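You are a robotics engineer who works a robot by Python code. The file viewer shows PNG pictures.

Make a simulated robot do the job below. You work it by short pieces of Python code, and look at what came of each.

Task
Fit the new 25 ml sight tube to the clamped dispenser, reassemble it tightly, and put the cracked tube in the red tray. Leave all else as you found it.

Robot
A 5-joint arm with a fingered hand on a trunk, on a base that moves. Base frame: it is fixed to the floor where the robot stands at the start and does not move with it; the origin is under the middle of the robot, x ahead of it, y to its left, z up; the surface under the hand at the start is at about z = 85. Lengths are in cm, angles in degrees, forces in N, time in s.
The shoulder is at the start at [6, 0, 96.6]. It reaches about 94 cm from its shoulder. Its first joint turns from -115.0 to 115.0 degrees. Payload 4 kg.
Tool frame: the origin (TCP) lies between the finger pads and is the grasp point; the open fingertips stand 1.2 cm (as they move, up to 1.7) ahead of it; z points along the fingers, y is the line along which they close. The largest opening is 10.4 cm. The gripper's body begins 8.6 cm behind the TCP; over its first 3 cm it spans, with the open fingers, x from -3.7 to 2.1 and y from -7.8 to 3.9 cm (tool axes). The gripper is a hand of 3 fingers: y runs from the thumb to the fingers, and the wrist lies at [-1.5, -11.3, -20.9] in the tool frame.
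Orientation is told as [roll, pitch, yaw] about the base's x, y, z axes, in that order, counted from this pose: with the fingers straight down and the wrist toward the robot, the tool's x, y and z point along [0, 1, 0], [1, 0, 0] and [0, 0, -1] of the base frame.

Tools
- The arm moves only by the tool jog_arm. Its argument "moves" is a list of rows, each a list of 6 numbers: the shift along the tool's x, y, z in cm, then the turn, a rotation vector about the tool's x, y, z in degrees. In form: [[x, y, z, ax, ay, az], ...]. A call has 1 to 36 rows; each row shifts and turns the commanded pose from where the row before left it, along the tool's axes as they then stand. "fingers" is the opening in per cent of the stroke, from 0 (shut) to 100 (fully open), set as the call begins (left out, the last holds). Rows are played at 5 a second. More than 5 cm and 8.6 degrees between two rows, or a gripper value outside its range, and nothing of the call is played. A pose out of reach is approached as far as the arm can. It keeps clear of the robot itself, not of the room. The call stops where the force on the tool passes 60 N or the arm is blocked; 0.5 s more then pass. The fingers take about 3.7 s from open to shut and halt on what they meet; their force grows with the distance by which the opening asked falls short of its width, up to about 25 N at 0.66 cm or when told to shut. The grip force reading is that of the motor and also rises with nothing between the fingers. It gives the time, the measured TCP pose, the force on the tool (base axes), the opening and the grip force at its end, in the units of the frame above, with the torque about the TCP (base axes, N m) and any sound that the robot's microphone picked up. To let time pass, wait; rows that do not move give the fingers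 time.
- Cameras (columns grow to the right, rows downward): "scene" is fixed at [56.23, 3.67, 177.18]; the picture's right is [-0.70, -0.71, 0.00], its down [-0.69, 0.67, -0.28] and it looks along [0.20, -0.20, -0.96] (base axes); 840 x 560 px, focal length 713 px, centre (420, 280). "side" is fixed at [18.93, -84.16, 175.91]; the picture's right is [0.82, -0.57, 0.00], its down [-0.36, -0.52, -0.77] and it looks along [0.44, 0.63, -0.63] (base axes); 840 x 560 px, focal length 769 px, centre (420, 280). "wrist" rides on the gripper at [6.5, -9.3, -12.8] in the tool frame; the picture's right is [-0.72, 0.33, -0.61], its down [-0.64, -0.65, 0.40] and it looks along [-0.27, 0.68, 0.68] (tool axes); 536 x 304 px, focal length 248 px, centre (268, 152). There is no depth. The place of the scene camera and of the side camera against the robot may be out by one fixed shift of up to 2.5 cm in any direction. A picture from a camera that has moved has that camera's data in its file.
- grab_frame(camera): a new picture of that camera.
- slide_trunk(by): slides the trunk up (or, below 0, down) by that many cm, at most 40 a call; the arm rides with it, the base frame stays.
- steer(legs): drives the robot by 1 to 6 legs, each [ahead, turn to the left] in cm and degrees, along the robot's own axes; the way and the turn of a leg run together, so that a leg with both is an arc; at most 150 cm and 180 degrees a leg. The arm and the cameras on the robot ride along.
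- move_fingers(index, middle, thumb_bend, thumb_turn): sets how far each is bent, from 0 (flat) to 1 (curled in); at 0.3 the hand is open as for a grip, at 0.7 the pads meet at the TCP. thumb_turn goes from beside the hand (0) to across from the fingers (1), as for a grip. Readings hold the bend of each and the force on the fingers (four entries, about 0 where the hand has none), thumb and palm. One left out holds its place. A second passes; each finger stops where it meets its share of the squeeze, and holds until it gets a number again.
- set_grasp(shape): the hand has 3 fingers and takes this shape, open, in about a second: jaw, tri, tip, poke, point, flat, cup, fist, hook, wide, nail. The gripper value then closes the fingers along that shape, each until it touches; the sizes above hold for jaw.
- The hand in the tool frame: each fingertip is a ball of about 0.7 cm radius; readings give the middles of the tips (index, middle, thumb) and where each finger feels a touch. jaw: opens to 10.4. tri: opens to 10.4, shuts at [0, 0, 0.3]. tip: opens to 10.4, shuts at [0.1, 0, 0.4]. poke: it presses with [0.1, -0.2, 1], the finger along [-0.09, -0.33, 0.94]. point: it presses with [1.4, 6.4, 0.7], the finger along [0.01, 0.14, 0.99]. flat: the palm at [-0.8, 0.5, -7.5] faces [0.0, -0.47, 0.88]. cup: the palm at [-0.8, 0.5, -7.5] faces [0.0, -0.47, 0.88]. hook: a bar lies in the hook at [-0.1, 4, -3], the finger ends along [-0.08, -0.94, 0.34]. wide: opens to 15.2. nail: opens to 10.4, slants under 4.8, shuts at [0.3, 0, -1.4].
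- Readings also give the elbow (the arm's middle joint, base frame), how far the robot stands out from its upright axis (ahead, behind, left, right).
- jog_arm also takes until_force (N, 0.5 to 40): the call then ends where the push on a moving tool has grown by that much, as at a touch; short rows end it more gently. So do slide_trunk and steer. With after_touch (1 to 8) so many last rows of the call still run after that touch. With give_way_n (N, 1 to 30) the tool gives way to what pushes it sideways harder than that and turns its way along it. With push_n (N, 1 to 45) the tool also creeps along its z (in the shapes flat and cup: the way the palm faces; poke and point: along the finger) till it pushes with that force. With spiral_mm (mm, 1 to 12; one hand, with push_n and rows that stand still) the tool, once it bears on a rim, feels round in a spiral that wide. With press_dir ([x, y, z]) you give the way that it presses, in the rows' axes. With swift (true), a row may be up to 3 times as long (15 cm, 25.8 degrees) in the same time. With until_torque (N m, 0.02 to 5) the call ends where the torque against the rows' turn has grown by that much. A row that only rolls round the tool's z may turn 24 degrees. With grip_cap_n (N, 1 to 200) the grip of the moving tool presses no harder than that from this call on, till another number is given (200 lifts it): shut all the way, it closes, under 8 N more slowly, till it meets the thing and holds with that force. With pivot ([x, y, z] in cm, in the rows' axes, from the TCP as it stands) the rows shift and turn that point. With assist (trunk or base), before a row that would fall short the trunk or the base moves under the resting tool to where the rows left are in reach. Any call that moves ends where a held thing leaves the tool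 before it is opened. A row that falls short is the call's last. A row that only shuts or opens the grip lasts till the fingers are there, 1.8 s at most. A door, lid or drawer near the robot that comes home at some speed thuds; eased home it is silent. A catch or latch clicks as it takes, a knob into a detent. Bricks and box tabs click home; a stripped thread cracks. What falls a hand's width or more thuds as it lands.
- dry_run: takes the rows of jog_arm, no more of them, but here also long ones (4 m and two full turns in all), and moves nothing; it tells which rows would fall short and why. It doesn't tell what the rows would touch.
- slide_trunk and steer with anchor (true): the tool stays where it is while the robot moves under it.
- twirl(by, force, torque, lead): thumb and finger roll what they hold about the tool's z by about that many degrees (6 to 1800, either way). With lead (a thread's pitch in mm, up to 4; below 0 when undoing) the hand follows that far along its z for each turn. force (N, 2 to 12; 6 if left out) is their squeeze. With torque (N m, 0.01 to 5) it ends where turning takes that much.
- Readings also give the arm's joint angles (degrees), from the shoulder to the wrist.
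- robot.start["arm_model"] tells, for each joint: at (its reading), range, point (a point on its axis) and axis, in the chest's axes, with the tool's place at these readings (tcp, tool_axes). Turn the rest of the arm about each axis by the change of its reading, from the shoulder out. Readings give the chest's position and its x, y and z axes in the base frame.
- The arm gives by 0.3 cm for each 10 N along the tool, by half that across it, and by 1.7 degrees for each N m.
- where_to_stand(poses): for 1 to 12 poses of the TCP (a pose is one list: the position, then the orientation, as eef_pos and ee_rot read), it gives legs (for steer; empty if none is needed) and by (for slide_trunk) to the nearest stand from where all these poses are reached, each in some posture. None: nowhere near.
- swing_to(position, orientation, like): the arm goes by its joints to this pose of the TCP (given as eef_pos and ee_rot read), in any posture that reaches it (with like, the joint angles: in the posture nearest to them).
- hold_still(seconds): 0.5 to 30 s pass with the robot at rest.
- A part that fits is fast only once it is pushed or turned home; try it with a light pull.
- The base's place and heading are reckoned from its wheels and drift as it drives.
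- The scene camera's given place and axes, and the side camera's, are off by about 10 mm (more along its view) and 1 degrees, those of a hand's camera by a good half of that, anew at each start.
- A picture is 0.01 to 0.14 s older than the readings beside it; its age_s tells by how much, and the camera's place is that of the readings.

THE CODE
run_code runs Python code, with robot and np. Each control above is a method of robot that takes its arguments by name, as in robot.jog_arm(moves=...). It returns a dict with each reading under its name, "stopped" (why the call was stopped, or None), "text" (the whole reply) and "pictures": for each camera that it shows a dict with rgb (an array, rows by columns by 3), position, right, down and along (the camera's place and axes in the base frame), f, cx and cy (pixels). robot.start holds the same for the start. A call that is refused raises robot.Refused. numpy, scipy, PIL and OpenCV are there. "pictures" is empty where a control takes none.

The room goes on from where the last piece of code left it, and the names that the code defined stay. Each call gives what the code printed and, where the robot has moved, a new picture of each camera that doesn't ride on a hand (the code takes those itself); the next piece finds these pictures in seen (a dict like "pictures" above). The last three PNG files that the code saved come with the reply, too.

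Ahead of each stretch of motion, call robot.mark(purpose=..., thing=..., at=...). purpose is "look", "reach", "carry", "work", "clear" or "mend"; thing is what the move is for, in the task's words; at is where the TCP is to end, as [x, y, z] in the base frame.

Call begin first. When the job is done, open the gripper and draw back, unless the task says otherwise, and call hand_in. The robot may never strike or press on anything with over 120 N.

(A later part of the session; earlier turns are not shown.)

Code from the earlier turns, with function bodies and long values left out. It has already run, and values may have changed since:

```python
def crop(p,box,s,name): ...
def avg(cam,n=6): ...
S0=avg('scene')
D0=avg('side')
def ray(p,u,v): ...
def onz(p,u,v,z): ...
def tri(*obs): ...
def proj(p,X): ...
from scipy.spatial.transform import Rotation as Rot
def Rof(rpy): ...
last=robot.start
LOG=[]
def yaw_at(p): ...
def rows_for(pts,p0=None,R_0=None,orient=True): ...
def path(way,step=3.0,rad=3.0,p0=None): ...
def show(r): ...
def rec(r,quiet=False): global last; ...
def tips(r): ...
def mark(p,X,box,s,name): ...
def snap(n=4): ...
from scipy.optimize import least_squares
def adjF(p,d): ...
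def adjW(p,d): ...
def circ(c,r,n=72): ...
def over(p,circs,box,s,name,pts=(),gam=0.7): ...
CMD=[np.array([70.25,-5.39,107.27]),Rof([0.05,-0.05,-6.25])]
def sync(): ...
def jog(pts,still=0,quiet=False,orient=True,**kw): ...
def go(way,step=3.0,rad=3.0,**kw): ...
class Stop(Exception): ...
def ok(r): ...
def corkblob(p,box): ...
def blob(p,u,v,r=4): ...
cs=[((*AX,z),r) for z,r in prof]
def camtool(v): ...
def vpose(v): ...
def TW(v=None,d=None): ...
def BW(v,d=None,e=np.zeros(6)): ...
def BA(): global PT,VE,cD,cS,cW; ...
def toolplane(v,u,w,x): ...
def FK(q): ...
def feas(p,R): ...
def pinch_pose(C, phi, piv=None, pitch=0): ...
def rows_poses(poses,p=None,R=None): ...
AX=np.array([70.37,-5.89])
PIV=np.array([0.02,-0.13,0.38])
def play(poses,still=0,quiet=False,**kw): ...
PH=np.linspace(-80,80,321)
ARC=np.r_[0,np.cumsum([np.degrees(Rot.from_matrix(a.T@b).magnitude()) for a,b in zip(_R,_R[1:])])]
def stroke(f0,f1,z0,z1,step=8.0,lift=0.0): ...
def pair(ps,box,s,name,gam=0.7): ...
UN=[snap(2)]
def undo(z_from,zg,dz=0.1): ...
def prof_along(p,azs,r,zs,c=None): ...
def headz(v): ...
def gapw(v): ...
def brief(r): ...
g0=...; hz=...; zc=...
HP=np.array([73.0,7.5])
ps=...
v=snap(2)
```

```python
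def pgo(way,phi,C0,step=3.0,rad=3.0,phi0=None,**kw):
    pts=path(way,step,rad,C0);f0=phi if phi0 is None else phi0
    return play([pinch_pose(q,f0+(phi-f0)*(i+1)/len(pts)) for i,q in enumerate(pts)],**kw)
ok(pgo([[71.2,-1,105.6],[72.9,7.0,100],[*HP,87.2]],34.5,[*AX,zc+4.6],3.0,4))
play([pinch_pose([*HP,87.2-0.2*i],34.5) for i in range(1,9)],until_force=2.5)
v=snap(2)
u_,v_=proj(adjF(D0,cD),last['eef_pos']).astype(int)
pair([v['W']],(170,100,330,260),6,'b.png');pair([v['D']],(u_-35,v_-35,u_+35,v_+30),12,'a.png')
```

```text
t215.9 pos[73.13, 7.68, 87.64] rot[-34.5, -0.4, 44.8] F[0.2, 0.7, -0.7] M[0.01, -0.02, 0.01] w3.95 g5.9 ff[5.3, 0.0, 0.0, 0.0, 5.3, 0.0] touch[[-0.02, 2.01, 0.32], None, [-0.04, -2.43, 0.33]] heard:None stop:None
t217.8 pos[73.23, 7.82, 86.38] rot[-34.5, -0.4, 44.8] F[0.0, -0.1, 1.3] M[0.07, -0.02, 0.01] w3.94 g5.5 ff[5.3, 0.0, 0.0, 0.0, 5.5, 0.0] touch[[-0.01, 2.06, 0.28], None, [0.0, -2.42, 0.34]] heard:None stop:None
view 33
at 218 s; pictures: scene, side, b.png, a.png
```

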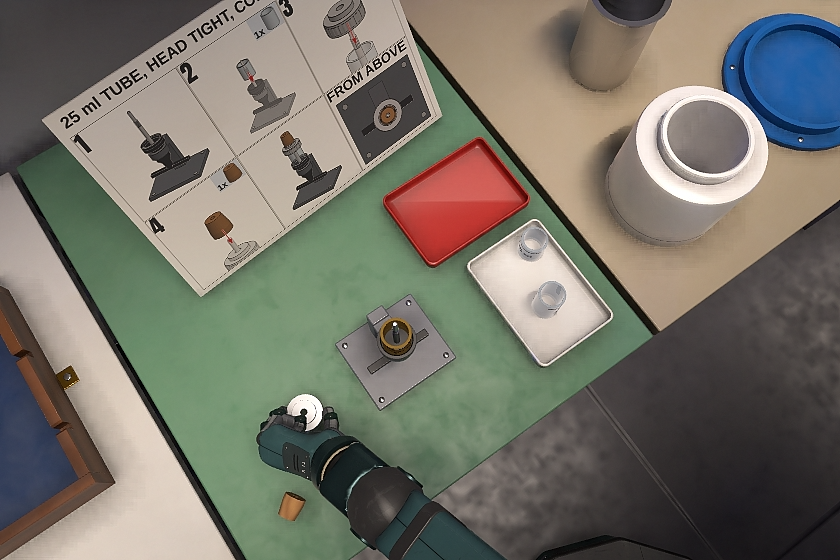

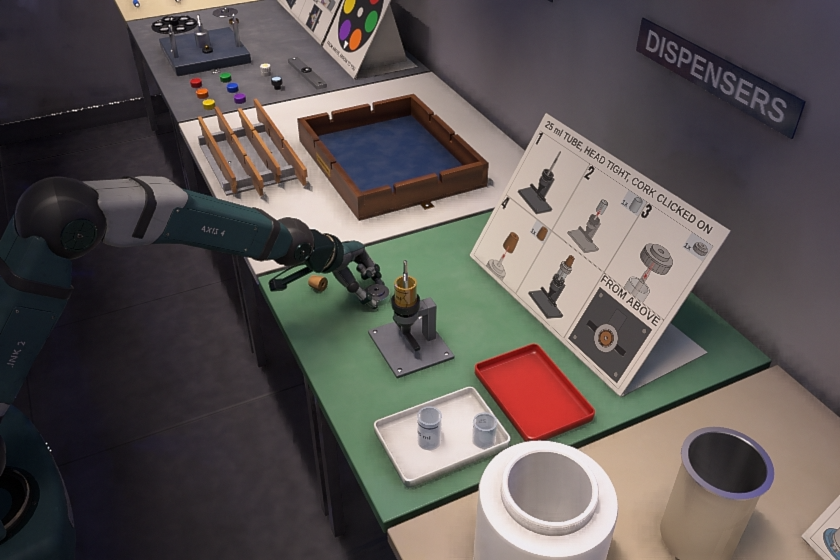

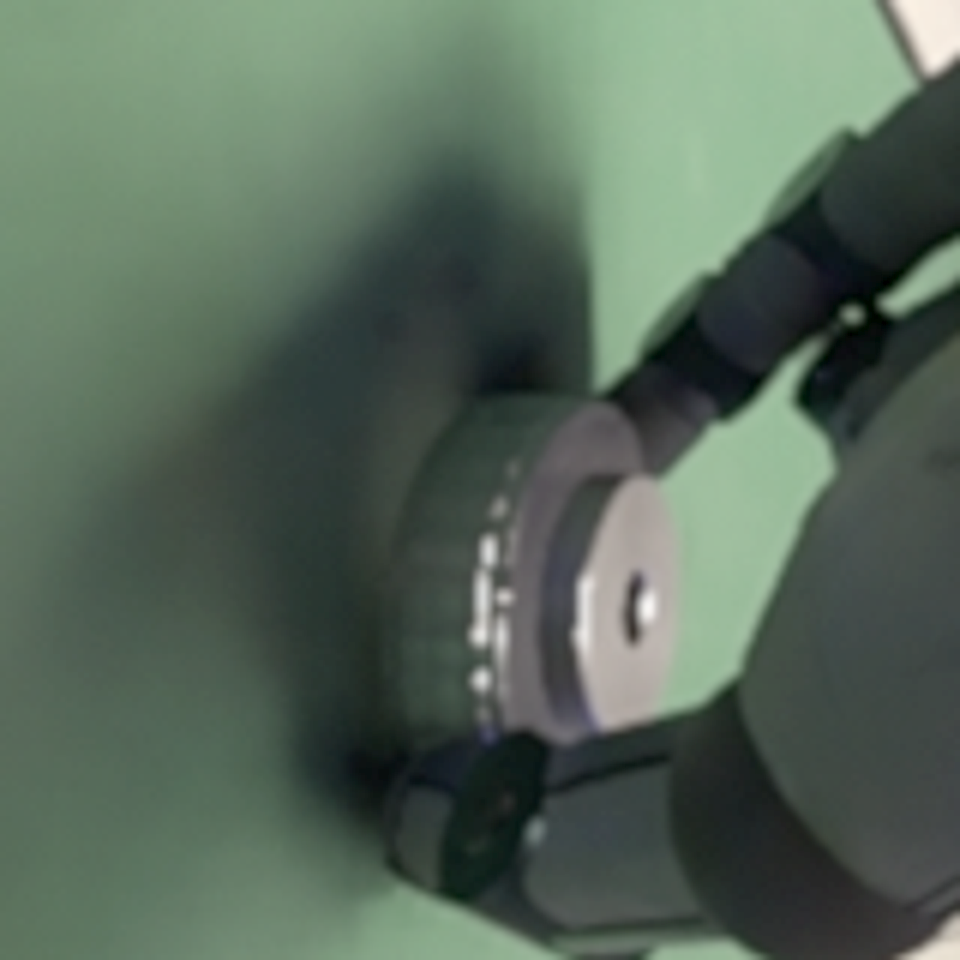

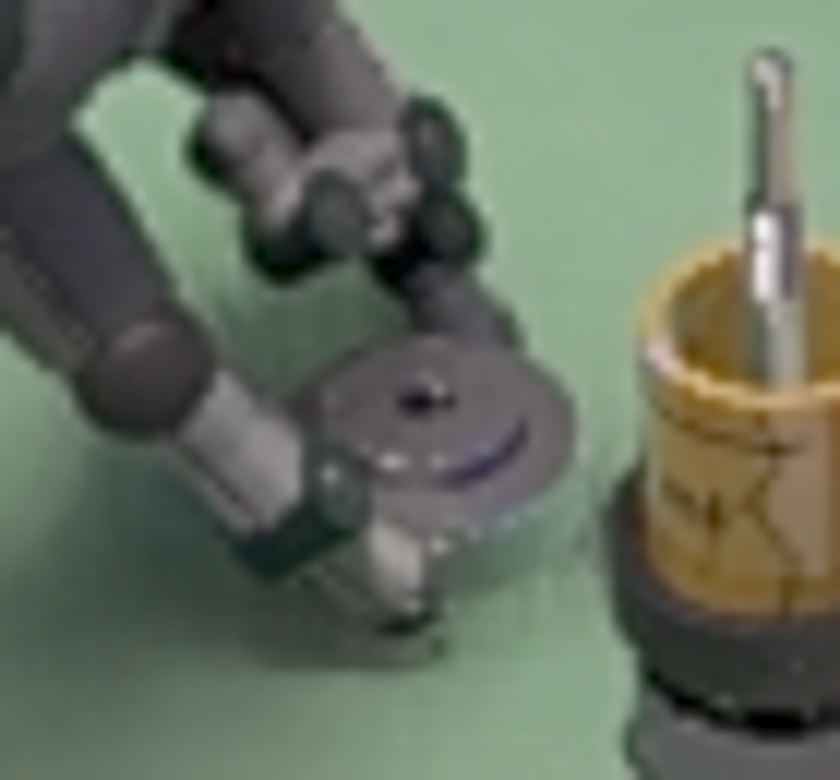

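```python
FKB=np.mean([np.array(l['eef_pos'])-FK(l['joint angles'])[0] for l in LOG],0);print(FKB)
def meas(r=None):
    r=last if r is None else r
    return (np.array(r['eef_pos'])*0.6+(FK(r['joint angles'])[0]+FKB)*0.4),Rof(r['ee_rot'])
def trim(k=0.6):
    p,R=meas();d=p-CMD[0];w=Rot.from_matrix(R@CMD[1].T).as_rotvec()
    print('trim',d.round(2),np.degrees(w).round(2));CMD[0]=CMD[0]+k*d;CMD[1]=Rot.from_rotvec(k*w).as_matrix()@CMD[1]
def pc(): return CMD[0]+CMD[1]@PIV
robot.mark(purpose='clear',thing='head of the dispenser',at=[*HP,92])
ok(play([],still=1,fingers=55))
CMD[0]=CMD[0]+[0.2,0.0,0.18]
vh=snap(2)
robot.mark(purpose='reach',thing='cracked tube',at=[*AX,98.4])
pts=path([[73,7.3,103],[71,-2,107],[*AX,105.5],[*AX,102.0]],3.2,4,pc())
n=len(pts);fs=np.interp(np.arange(n),[0,1,n-3,n-1],[34.5,34.5,-20,-20])
a=np.interp([34.5,-20],PH,ARC);fs=np.interp(np.interp(np.arange(n),[0,n-2,n-1],[a[0],a[1],a[1]]),ARC,PH)
ps=[pinch_pose(q,f) for q,f in zip(pts,fs)]
rw=np.array(rows_poses(ps));print(n,np.linalg.norm(rw[:,:3],axis=1).max(),np.linalg.norm(rw[:,3:],axis=1).max())
ok(play(ps,fingers=48));trim()
v=snap(2)
cs=[((*AX,z),r) for z,r in [(103.25,0.25),(98.95,1.7),(95.8,2.2)]]
over(adjF(v['D'],cD),cs,(370,235,445,330),10,'a.png',tips(last))
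over(BW(v),cs,(190,130,330,280),7,'b.png',tips(last))
```

```text
[0.0870145  0.11874664 0.02254591]
t219.0 pos[73.26, 7.86, 86.2] rot[-34.6, -0.1, 44.9] F[0.07, -0.22, 1.02] M[-0.01, -0.02, 0.0] w5.75 g0.0 ff[0.1, 0.1, 0.0, 0.0, 0.1, 0.0] touchNone heard:None stop:None
view 34
13 3.1169638865971554 10.029336526521606
Traceback (most recent call last):
  File "code31", line 20, in <module>
    ok(play(ps,fingers=48));trim()
       ~~~~^^^^^^^^^^^^^^^
  File "code21", line 5, in play
    r=rec(robot.jog_arm(moves=rows_poses(poses)+[[0.]*6]*still,**kw),True)
          ~~~~~~~~~~~~~^^^^^^^^^^^^^^^^^^^^^^^^^^^^^^^^^^^^^^^^^^^^^
Refused: row 7 steps farther than a row can; nothing moved
at 219 s; pictures: scene, side
```

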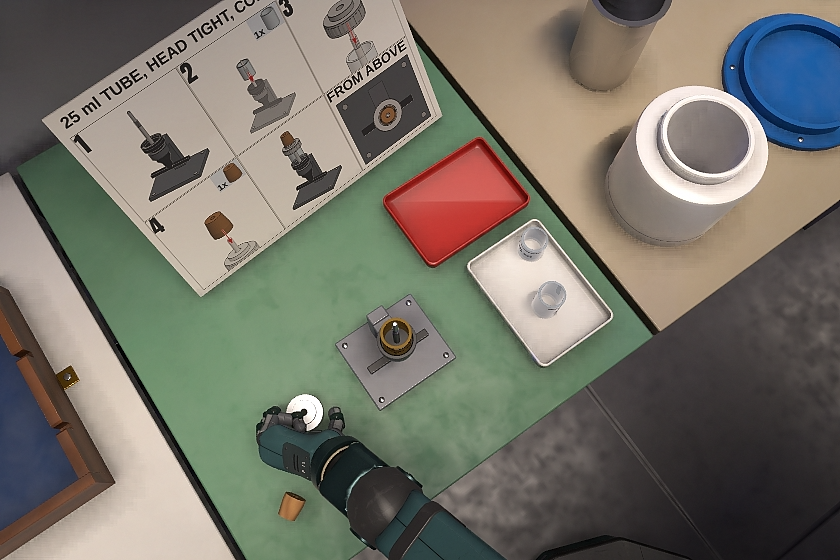

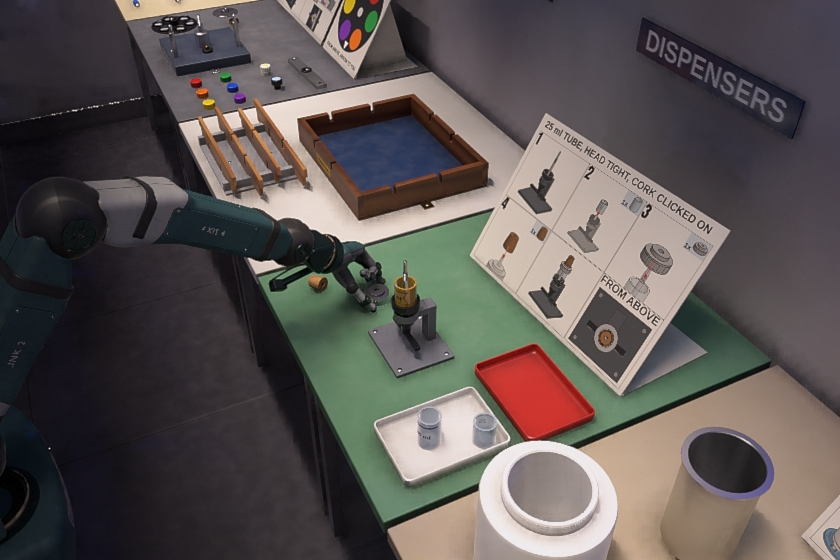

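```python
def plan(way,f0,f1,step=3.5,rad=4,hold0=1.5,hold1=1.5,C0=None):
    C0=pc() if C0 is None else np.array(C0,float)
    while True:
        pts=path(way,step,rad,C0);s=np.cumsum(np.linalg.norm(np.diff(np.vstack([C0,pts]),axis=0),axis=1))
        a=np.interp([f0,f1],PH,ARC);fs=np.interp(np.interp(s,[min(hold0,s[-1]*.3),s[-1]-min(hold1,s[-1]*.3)],a),ARC,PH)
        ps=[pinch_pose(q,f) for q,f in zip(pts,fs)];rw=np.array(rows_poses(ps))
        if np.linalg.norm(rw[:,:3],axis=1).max()<4.9 and np.linalg.norm(rw[:,3:],axis=1).max()<8.5:return ps
        step*=0.93
        if step<0.1: raise Stop('plan')
ok(play(plan([[73,7.3,103],[71,-2,107],[*AX,105.5],[*AX,101.5]],34.5,-20),fingers=52));trim()
v=snap(2)
cs=[((*AX,z),r) for z,r in [(103.25,0.25),(98.95,1.7),(95.8,2.2)]]
over(adjF(v['D'],cD),cs,(370,235,445,330),10,'a.png',tips(last))
over(BW(v),cs,(190,130,330,280),7,'b.png',tips(last))
over(adjF(vh['D'],cD),cs,(360,245,435,330),11,'c.png')
```

```text
t222.6 pos[70.43, -6.09, 101.91] rot[20.0, -0.1, -32.5] F[0.0, 0.2, 0.2] M[0.04, -0.01, -0.04] w5.31 g0.1 ff[0.1, 0.1, 0.0, 0.1, 0.0, 0.0] touchNone heard:None stop:None
trim [ 0.04 -0.02  0.04] [-0.05 -0.08 -0.03]
view 35
at 223 s; pictures: scene, side, a.png, b.png, c.png
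```

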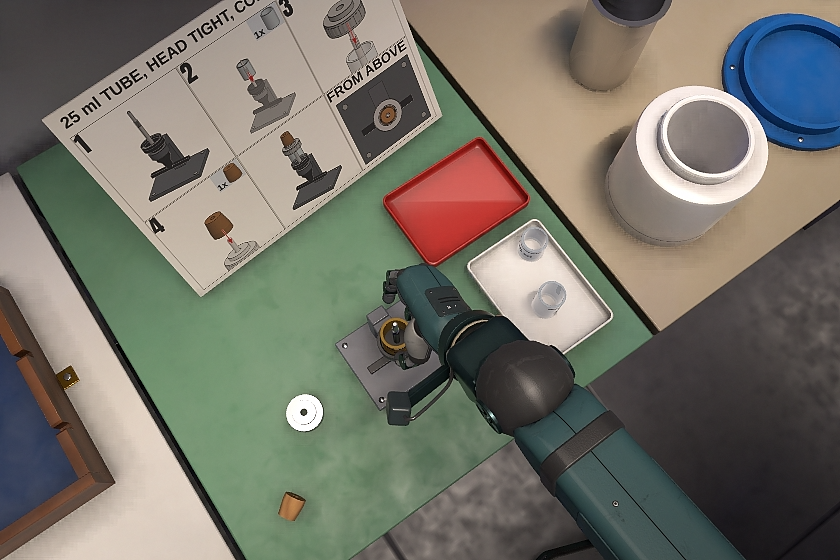

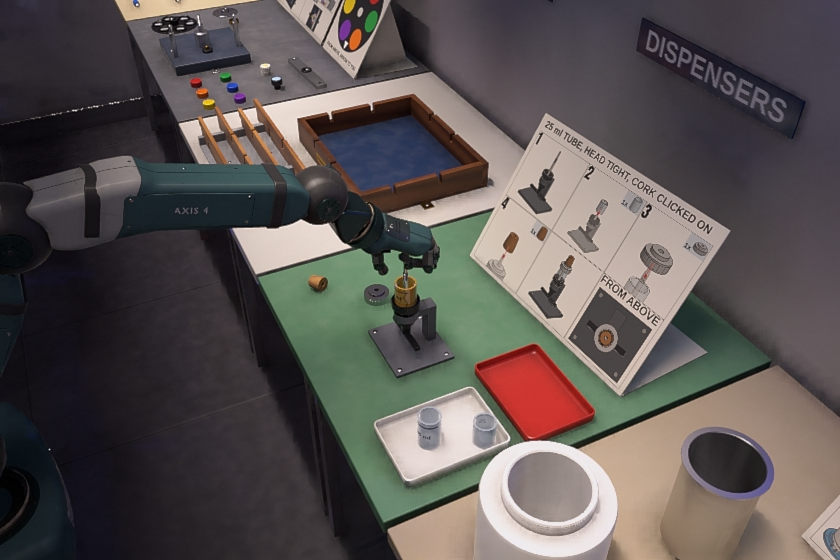

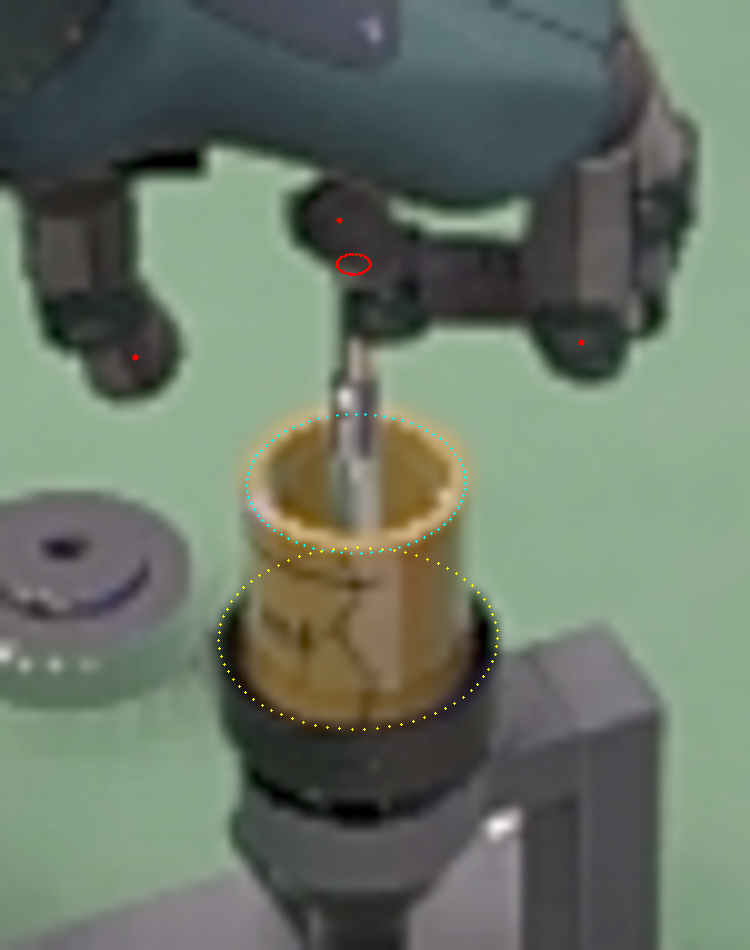

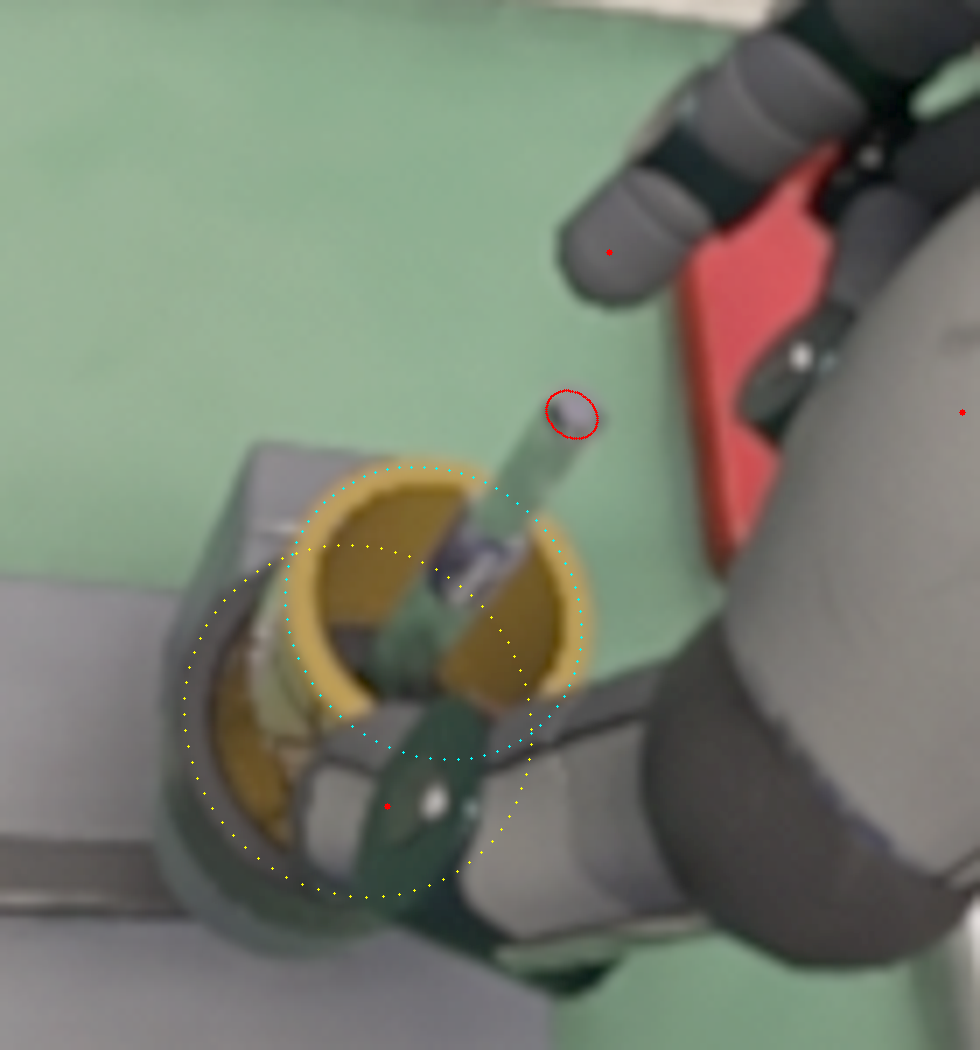

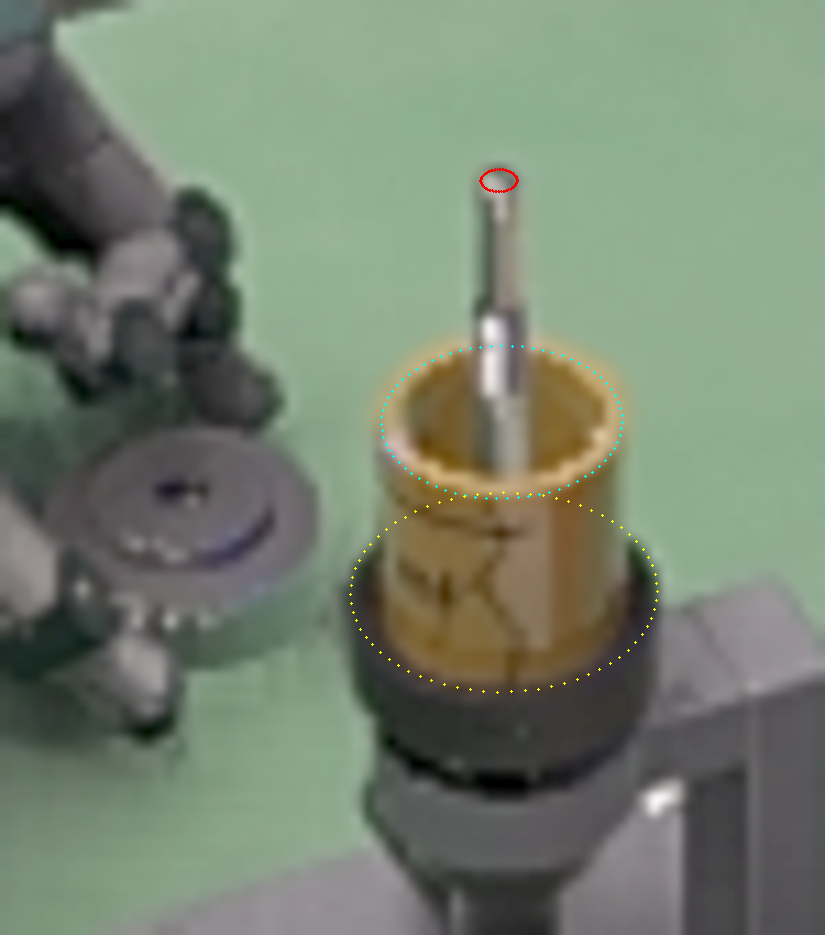

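```python
ok(play(plan([[*AX,97.8]],-20,-20,1.5),fingers=42))
ok(play([],still=2,fingers=0,grip_cap_n=6))
vt0=snap(2)
print('red tray corners',[onz(adjF(S0,cS),u,w,86.8).round(1) for u,w in ((382,200),(482,136),(532,202),(432,269))])
robot.mark(purpose='carry',thing='cracked tube',at=[79,-25.5,88.6])
ok(play(plan([[*AX,102.0]],-20,-20,1.0),until_force=5))
vt1=snap(2)
pair([vt0['W'],vt1['W']],(200,130,320,260),6,'b.png');pair([vt0['D'],vt1['D']],(370,235,445,325),9,'a.png')
```

```text
t224.0 pos[70.4, -6.15, 98.17] rot[19.9, -0.1, -32.5] F[-0.8, 0.2, -0.3] M[0.0, 0.0, -0.04] w4.34 g0.1 ff[0.1, 0.0, 0.1, 0.0, 0.0, 0.1] touchNone heard:None stop:None
t225.5 pos[70.39, -6.15, 98.19] rot[19.9, -0.1, -32.5] F[-0.06, 0.04, 0.11] M[0.01, -0.01, 0.01] w3.29 g5.4 ff[4.7, 0.0, 0.0, 0.0, 4.9, 0.0] touch[[0.01, 1.64, 0.31], None, [0.07, -1.76, 0.27]] heard:None stop:None
view 36
red tray corners [array([ 87.2, -18.9,  86.8]), array([ 84.5, -35.5,  86.8]), array([ 72.8, -33.3,  86.8]), array([ 75.5, -16.9,  86.8])]
t227.9 pos[70.36, -6.07, 102.48] rot[19.9, -0.1, -32.5] F[-1.0, 0.8, -0.1] M[-0.02, 0.02, 0.02] w3.29 g5.9 ff[4.8, 0.1, 0.0, 0.0, 4.8, 0.0] touch[[-0.04, 1.8, 0.3], None, [0.13, -1.74, 0.31]] heard:None stop:None
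view 37
at 228 s; pictures: scene, side, b.png, a.png
```

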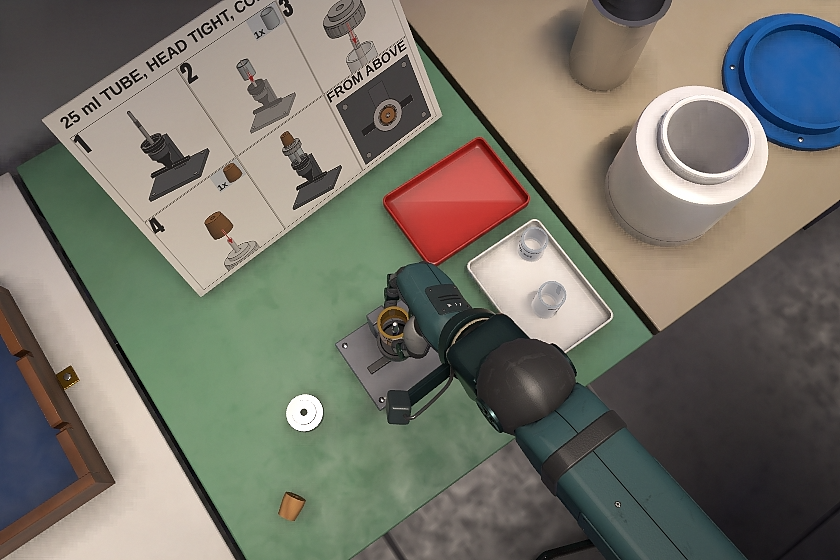

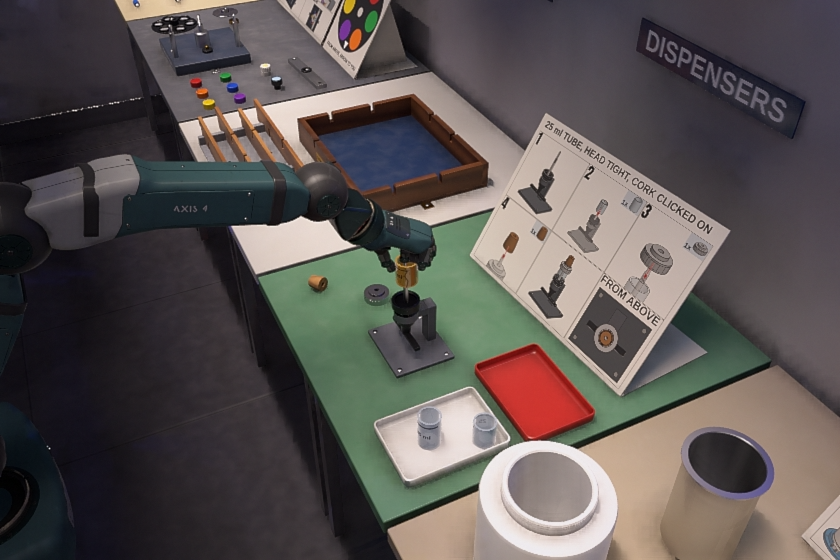

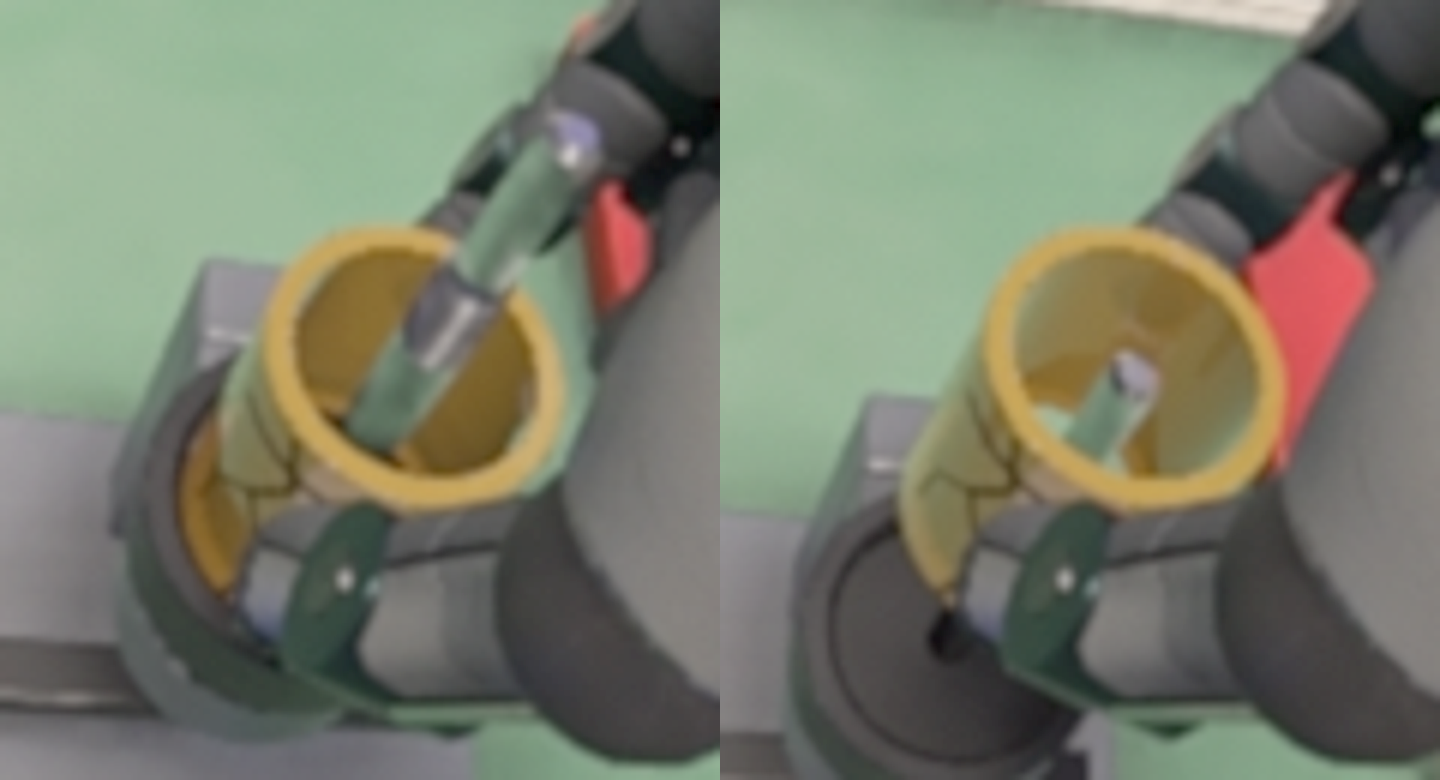

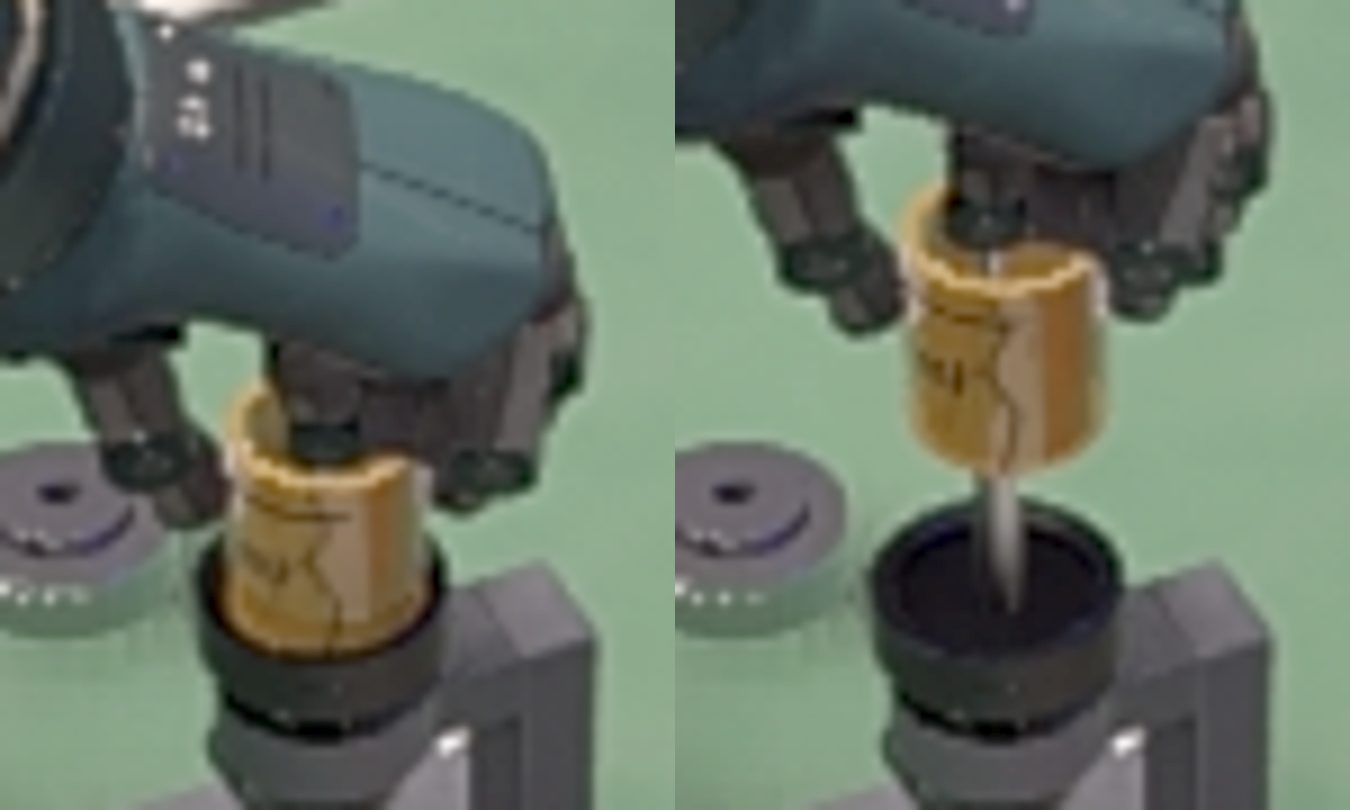

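```python
RP=np.array([79.5,-25.0])
ok(play(plan([[*AX,109.0],[75,-15,107.5],[79.4,-24.8,98],[*RP,89.2]],-20,-20,3.2,2.5)));trim()
play([pinch_pose([*RP,89.2-0.2*i],-20) for i in range(1,9)],until_force=2.0)
v=snap(2)
u_,v_=proj(adjF(D0,cD),last['eef_pos']).astype(int)
pair([v['W']],(0,0,536,304),2.5,'b.png');pair([v['D']],(u_-65,v_-35,u_+45,v_+70),8,'a.png')
```

```text
t231.3 pos[79.66, -25.13, 89.28] rot[20.2, 0.0, -45.6] F[0.0, -0.1, -0.5] M[0.02, 0.0, -0.02] w3.31 g5.7 ff[4.9, 0.0, 0.0, 0.0, 4.7, 0.0] touch[[-0.06, 1.83, 0.3], None, [0.09, -1.73, 0.27]] heard:None stop:None
trim [ 0.13  0.05 -0.24] [ 0.14 -0.14 -0.06]
t233.6 pos[79.56, -25.34, 88.45] rot[20.1, 0.0, -45.7] F[-0.3, -0.6, 1.6] M[0.0, -0.01, 0.0] w3.3 g5.7 ff[5.1, 0.0, 0.0, 0.0, 5.2, 0.1] touch[[-0.06, 1.69, 0.28], None, [0.1, -1.72, 0.25]] heard:None stop:stopped in row 8: the force on the tool changed by as much as was asked; the commanded pose now lies on the row's line, as far along as the tool got
view 38
at 234 s; pictures: scene, side, b.png, a.png
```

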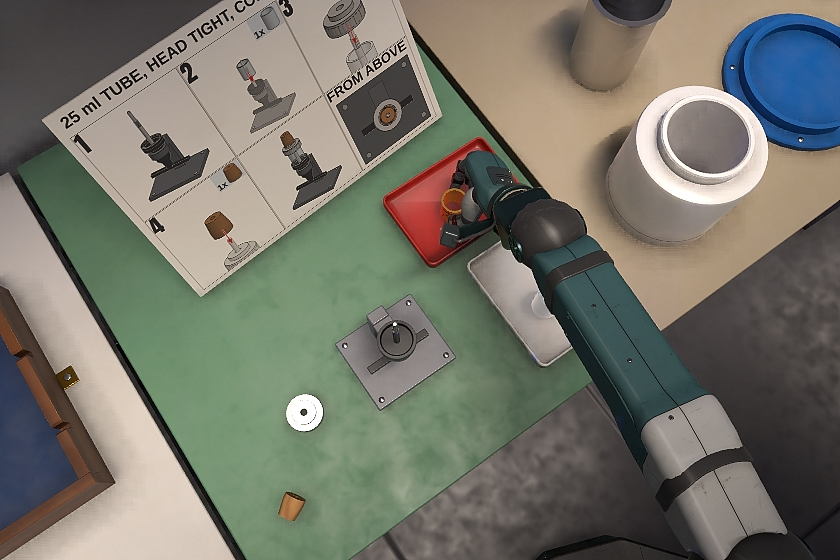

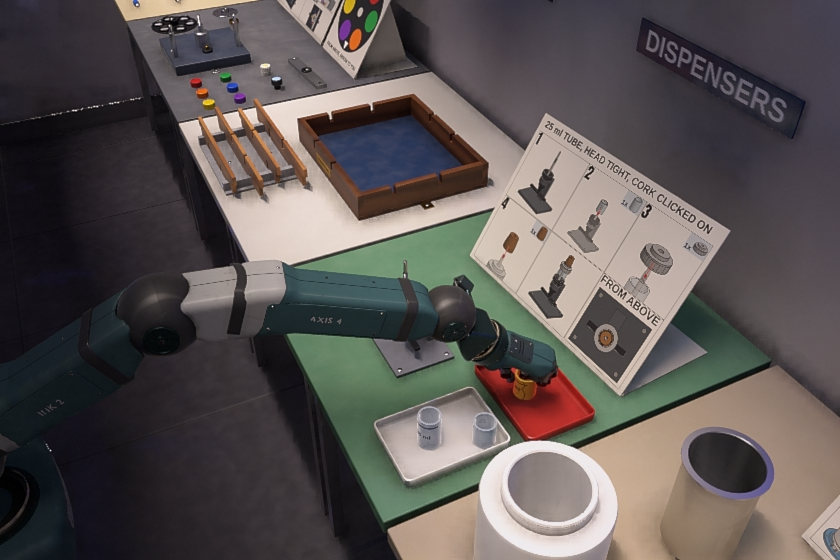

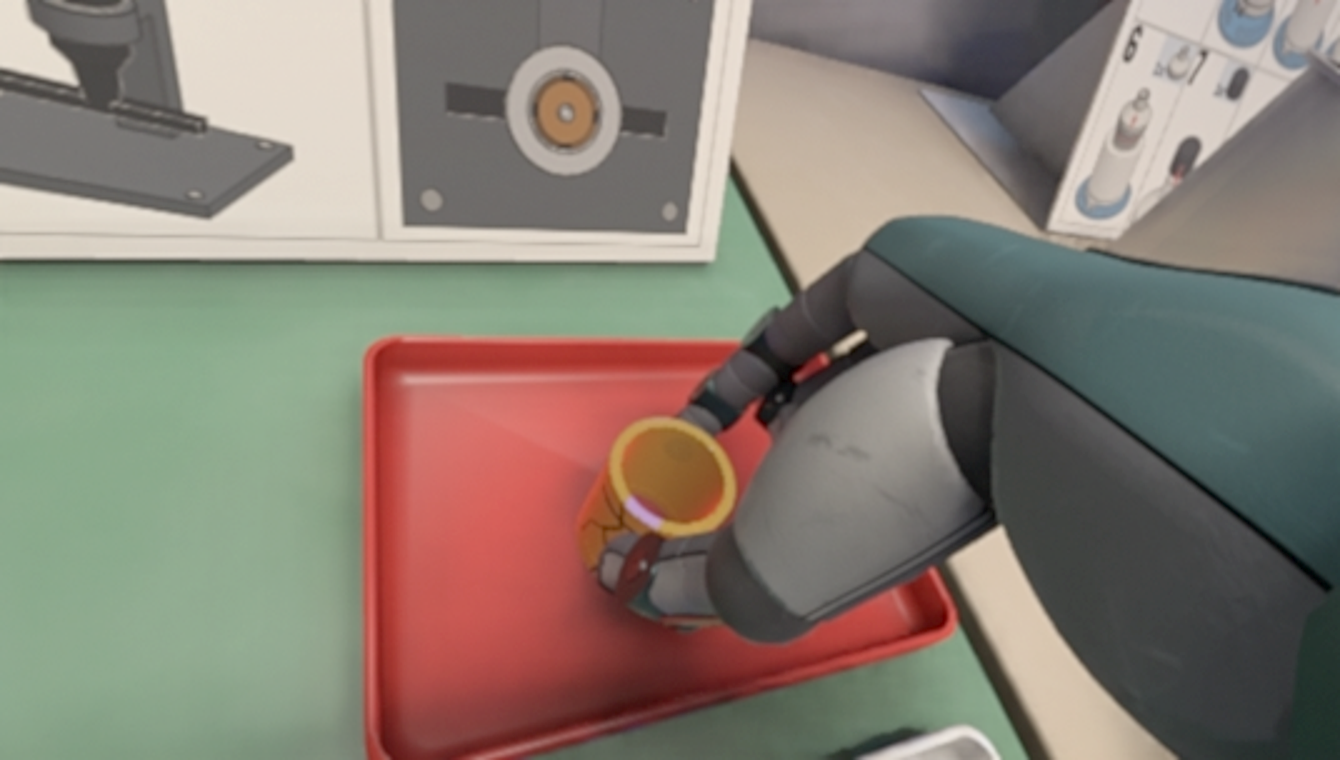

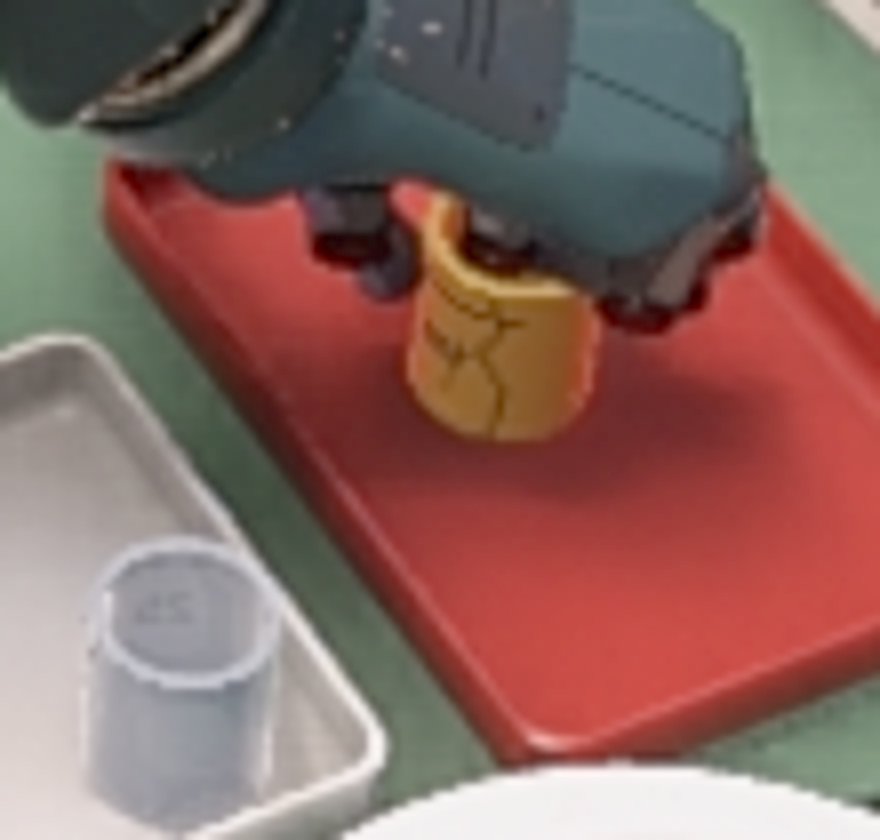

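```python
NP_=np.array([68.5,-28.62])
robot.mark(purpose='clear',thing='cracked tube',at=[*RP,93])
ok(play([],still=1,fingers=50));trim(0.5)
robot.mark(purpose='reach',thing='new 25 ml sight tube',at=[*NP_,88.4])
ok(play(plan([[*RP,94.5],[*NP_,94.5],[*NP_,91.0]],-20,-20,2.5,3)));trim()
v=snap(3)
cs=[((*NP_,89.35),1.72),((*NP_,85.35),1.72)]
u_,v_=proj(adjF(D0,cD),last['eef_pos']).astype(int)
over(adjF(v['D'],cD),cs,(u_-65,v_-35,u_+45,v_+50),8,'a.png',tips(last))
over(BW(v),cs,(190,130,330,280),7,'b.png',tips(last))
u_,v_=proj(adjF(S0,cS),last['eef_pos']).astype(int)
over(adjF(v['S'],cS),cs,(u_-45,v_-45,u_+45,v_+45),8,'c.png',tips(last))
```

```text
t234.9 pos[79.57, -25.34, 88.41] rot[20.1, 0.0, -45.7] F[0.04, 0.06, 0.31] M[-0.02, -0.02, 0.02] w5.16 g0.0 ff[0.1, 0.1, 0.1, 0.1, 0.0, 0.0] touchNone heard:None stop:None
trim [-0.    0.07 -0.08] [0. 0. 0.]
t237.4 pos[68.49, -28.68, 91.35] rot[19.9, -0.1, -51.6] F[0.5, 0.0, 0.5] M[0.0, -0.01, -0.02] w5.17 g0.1 ff[0.0, 0.0, 0.1, 0.0, 0.0, 0.0] touchNone heard:None stop:None
trim [-0.04  0.09  0.02] [-0.14  0.02  0.06]
view 39
at 237 s; pictures: scene, side, a.png, b.png, c.png
```

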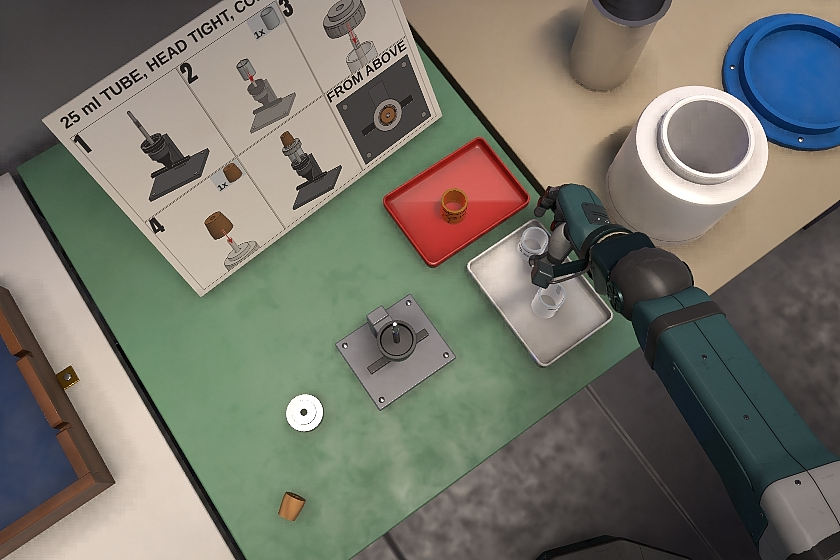

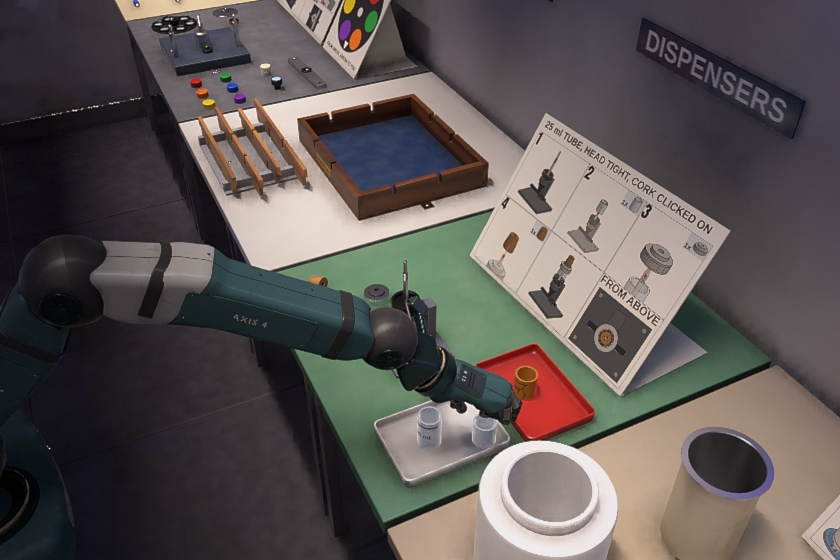

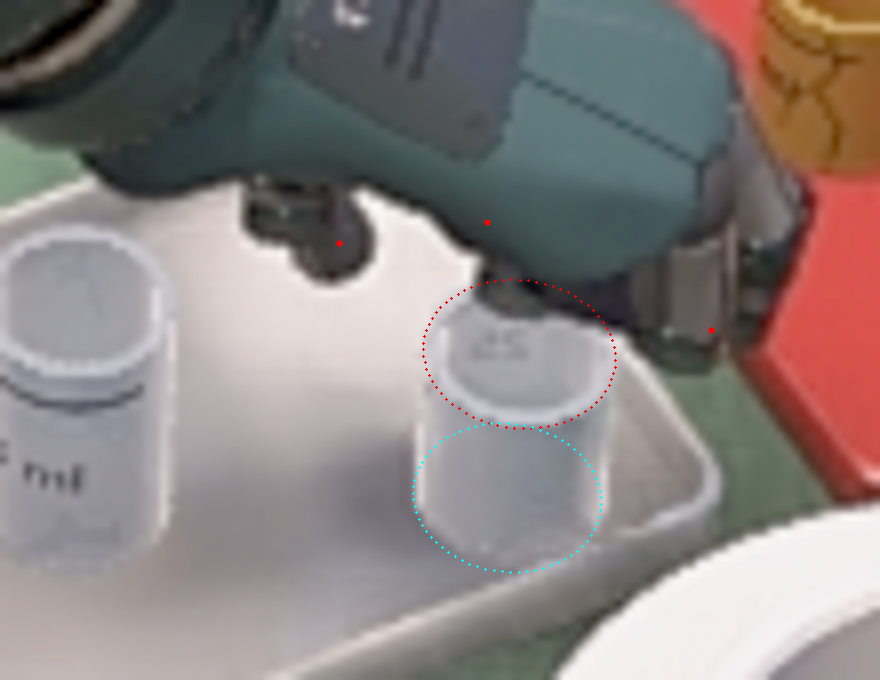

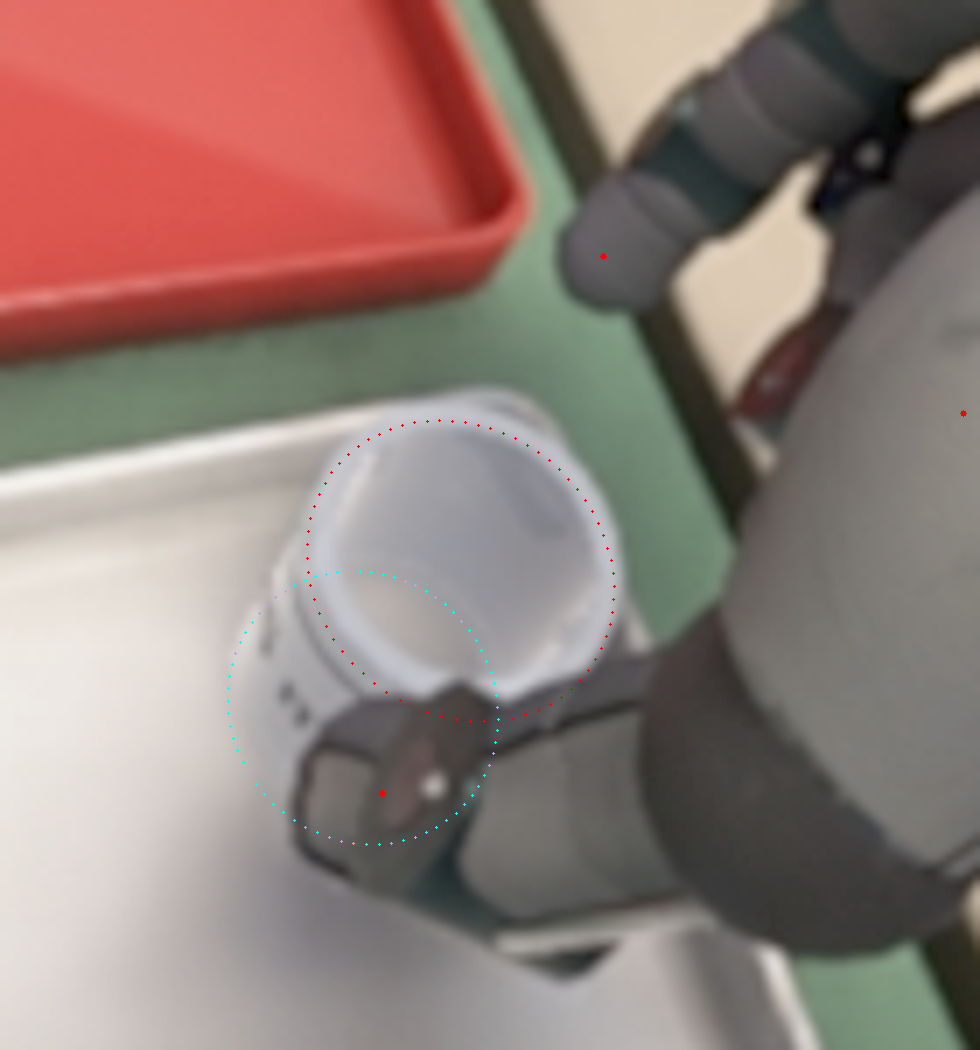

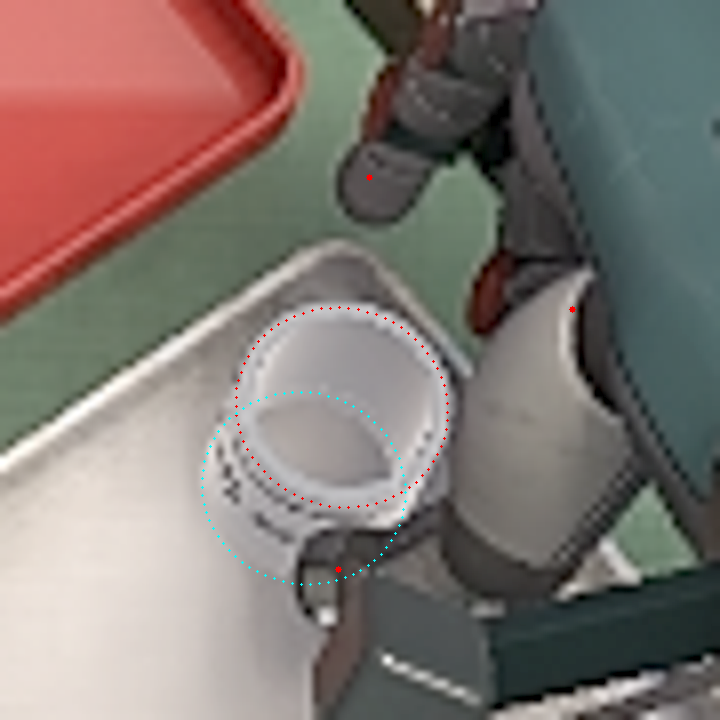

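```python
def fitcirc(p,pix,z,r=None):
    X=np.array([onz(p,u,w,z) for u,w in pix])[:,:2]
    s=least_squares(lambda q:np.linalg.norm(X-q[:2],axis=1)-(q[2] if r is None else r),np.r_[X.mean(0),1.7]);return s.x.round(2),np.abs(s.fun).max().round(2)
pix=np.array([(305,545),(322,472),(370,417),(450,400),(530,425),(590,480),(622,560),(612,635),(570,680),(400,692),(345,650),(315,598)])/7+[190,130]
c,e=fitcirc(BW(v),pix,89.42);print(c,e,vpose(v)[0]-CMD[0])
NP_=c[:2]-(vpose(v)[0]-CMD[0])[:2];print(NP_)
ok(play(plan([[*NP_,88.2]],-20,-20,1.2),fingers=43))
ok(play([],still=2,fingers=0,grip_cap_n=6))
vn0=snap(2)
pair([vt0['W'],vn0['W']],(200,130,320,260),6,'b.png')
```

```text
[ 68.62 -28.7    1.79] 0.04 [-0.01713004  0.06067799  0.06419113]
[ 68.63713004 -28.76067799]
t238.7 pos[68.53, -29.02, 88.57] rot[19.8, -0.1, -51.6] F[-0.3, 0.1, -0.5] M[0.0, -0.03, -0.03] w4.49 g0.1 ff[0.0, 0.0, 0.0, 0.0, 0.1, 0.1] touchNone heard:None stop:None
t240.4 pos[68.53, -29.03, 88.57] rot[19.8, -0.1, -51.6] F[-0.02, 0.19, 0.11] M[-0.01, -0.02, 0.04] w3.18 g5.9 ff[4.7, 0.1, 0.1, 0.0, 4.6, 0.0] touch[[-0.01, 1.7, 0.44], None, [0.01, -1.69, 0.32]] heard:None stop:None
view 40
at 240 s; pictures: scene, side, b.png
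```

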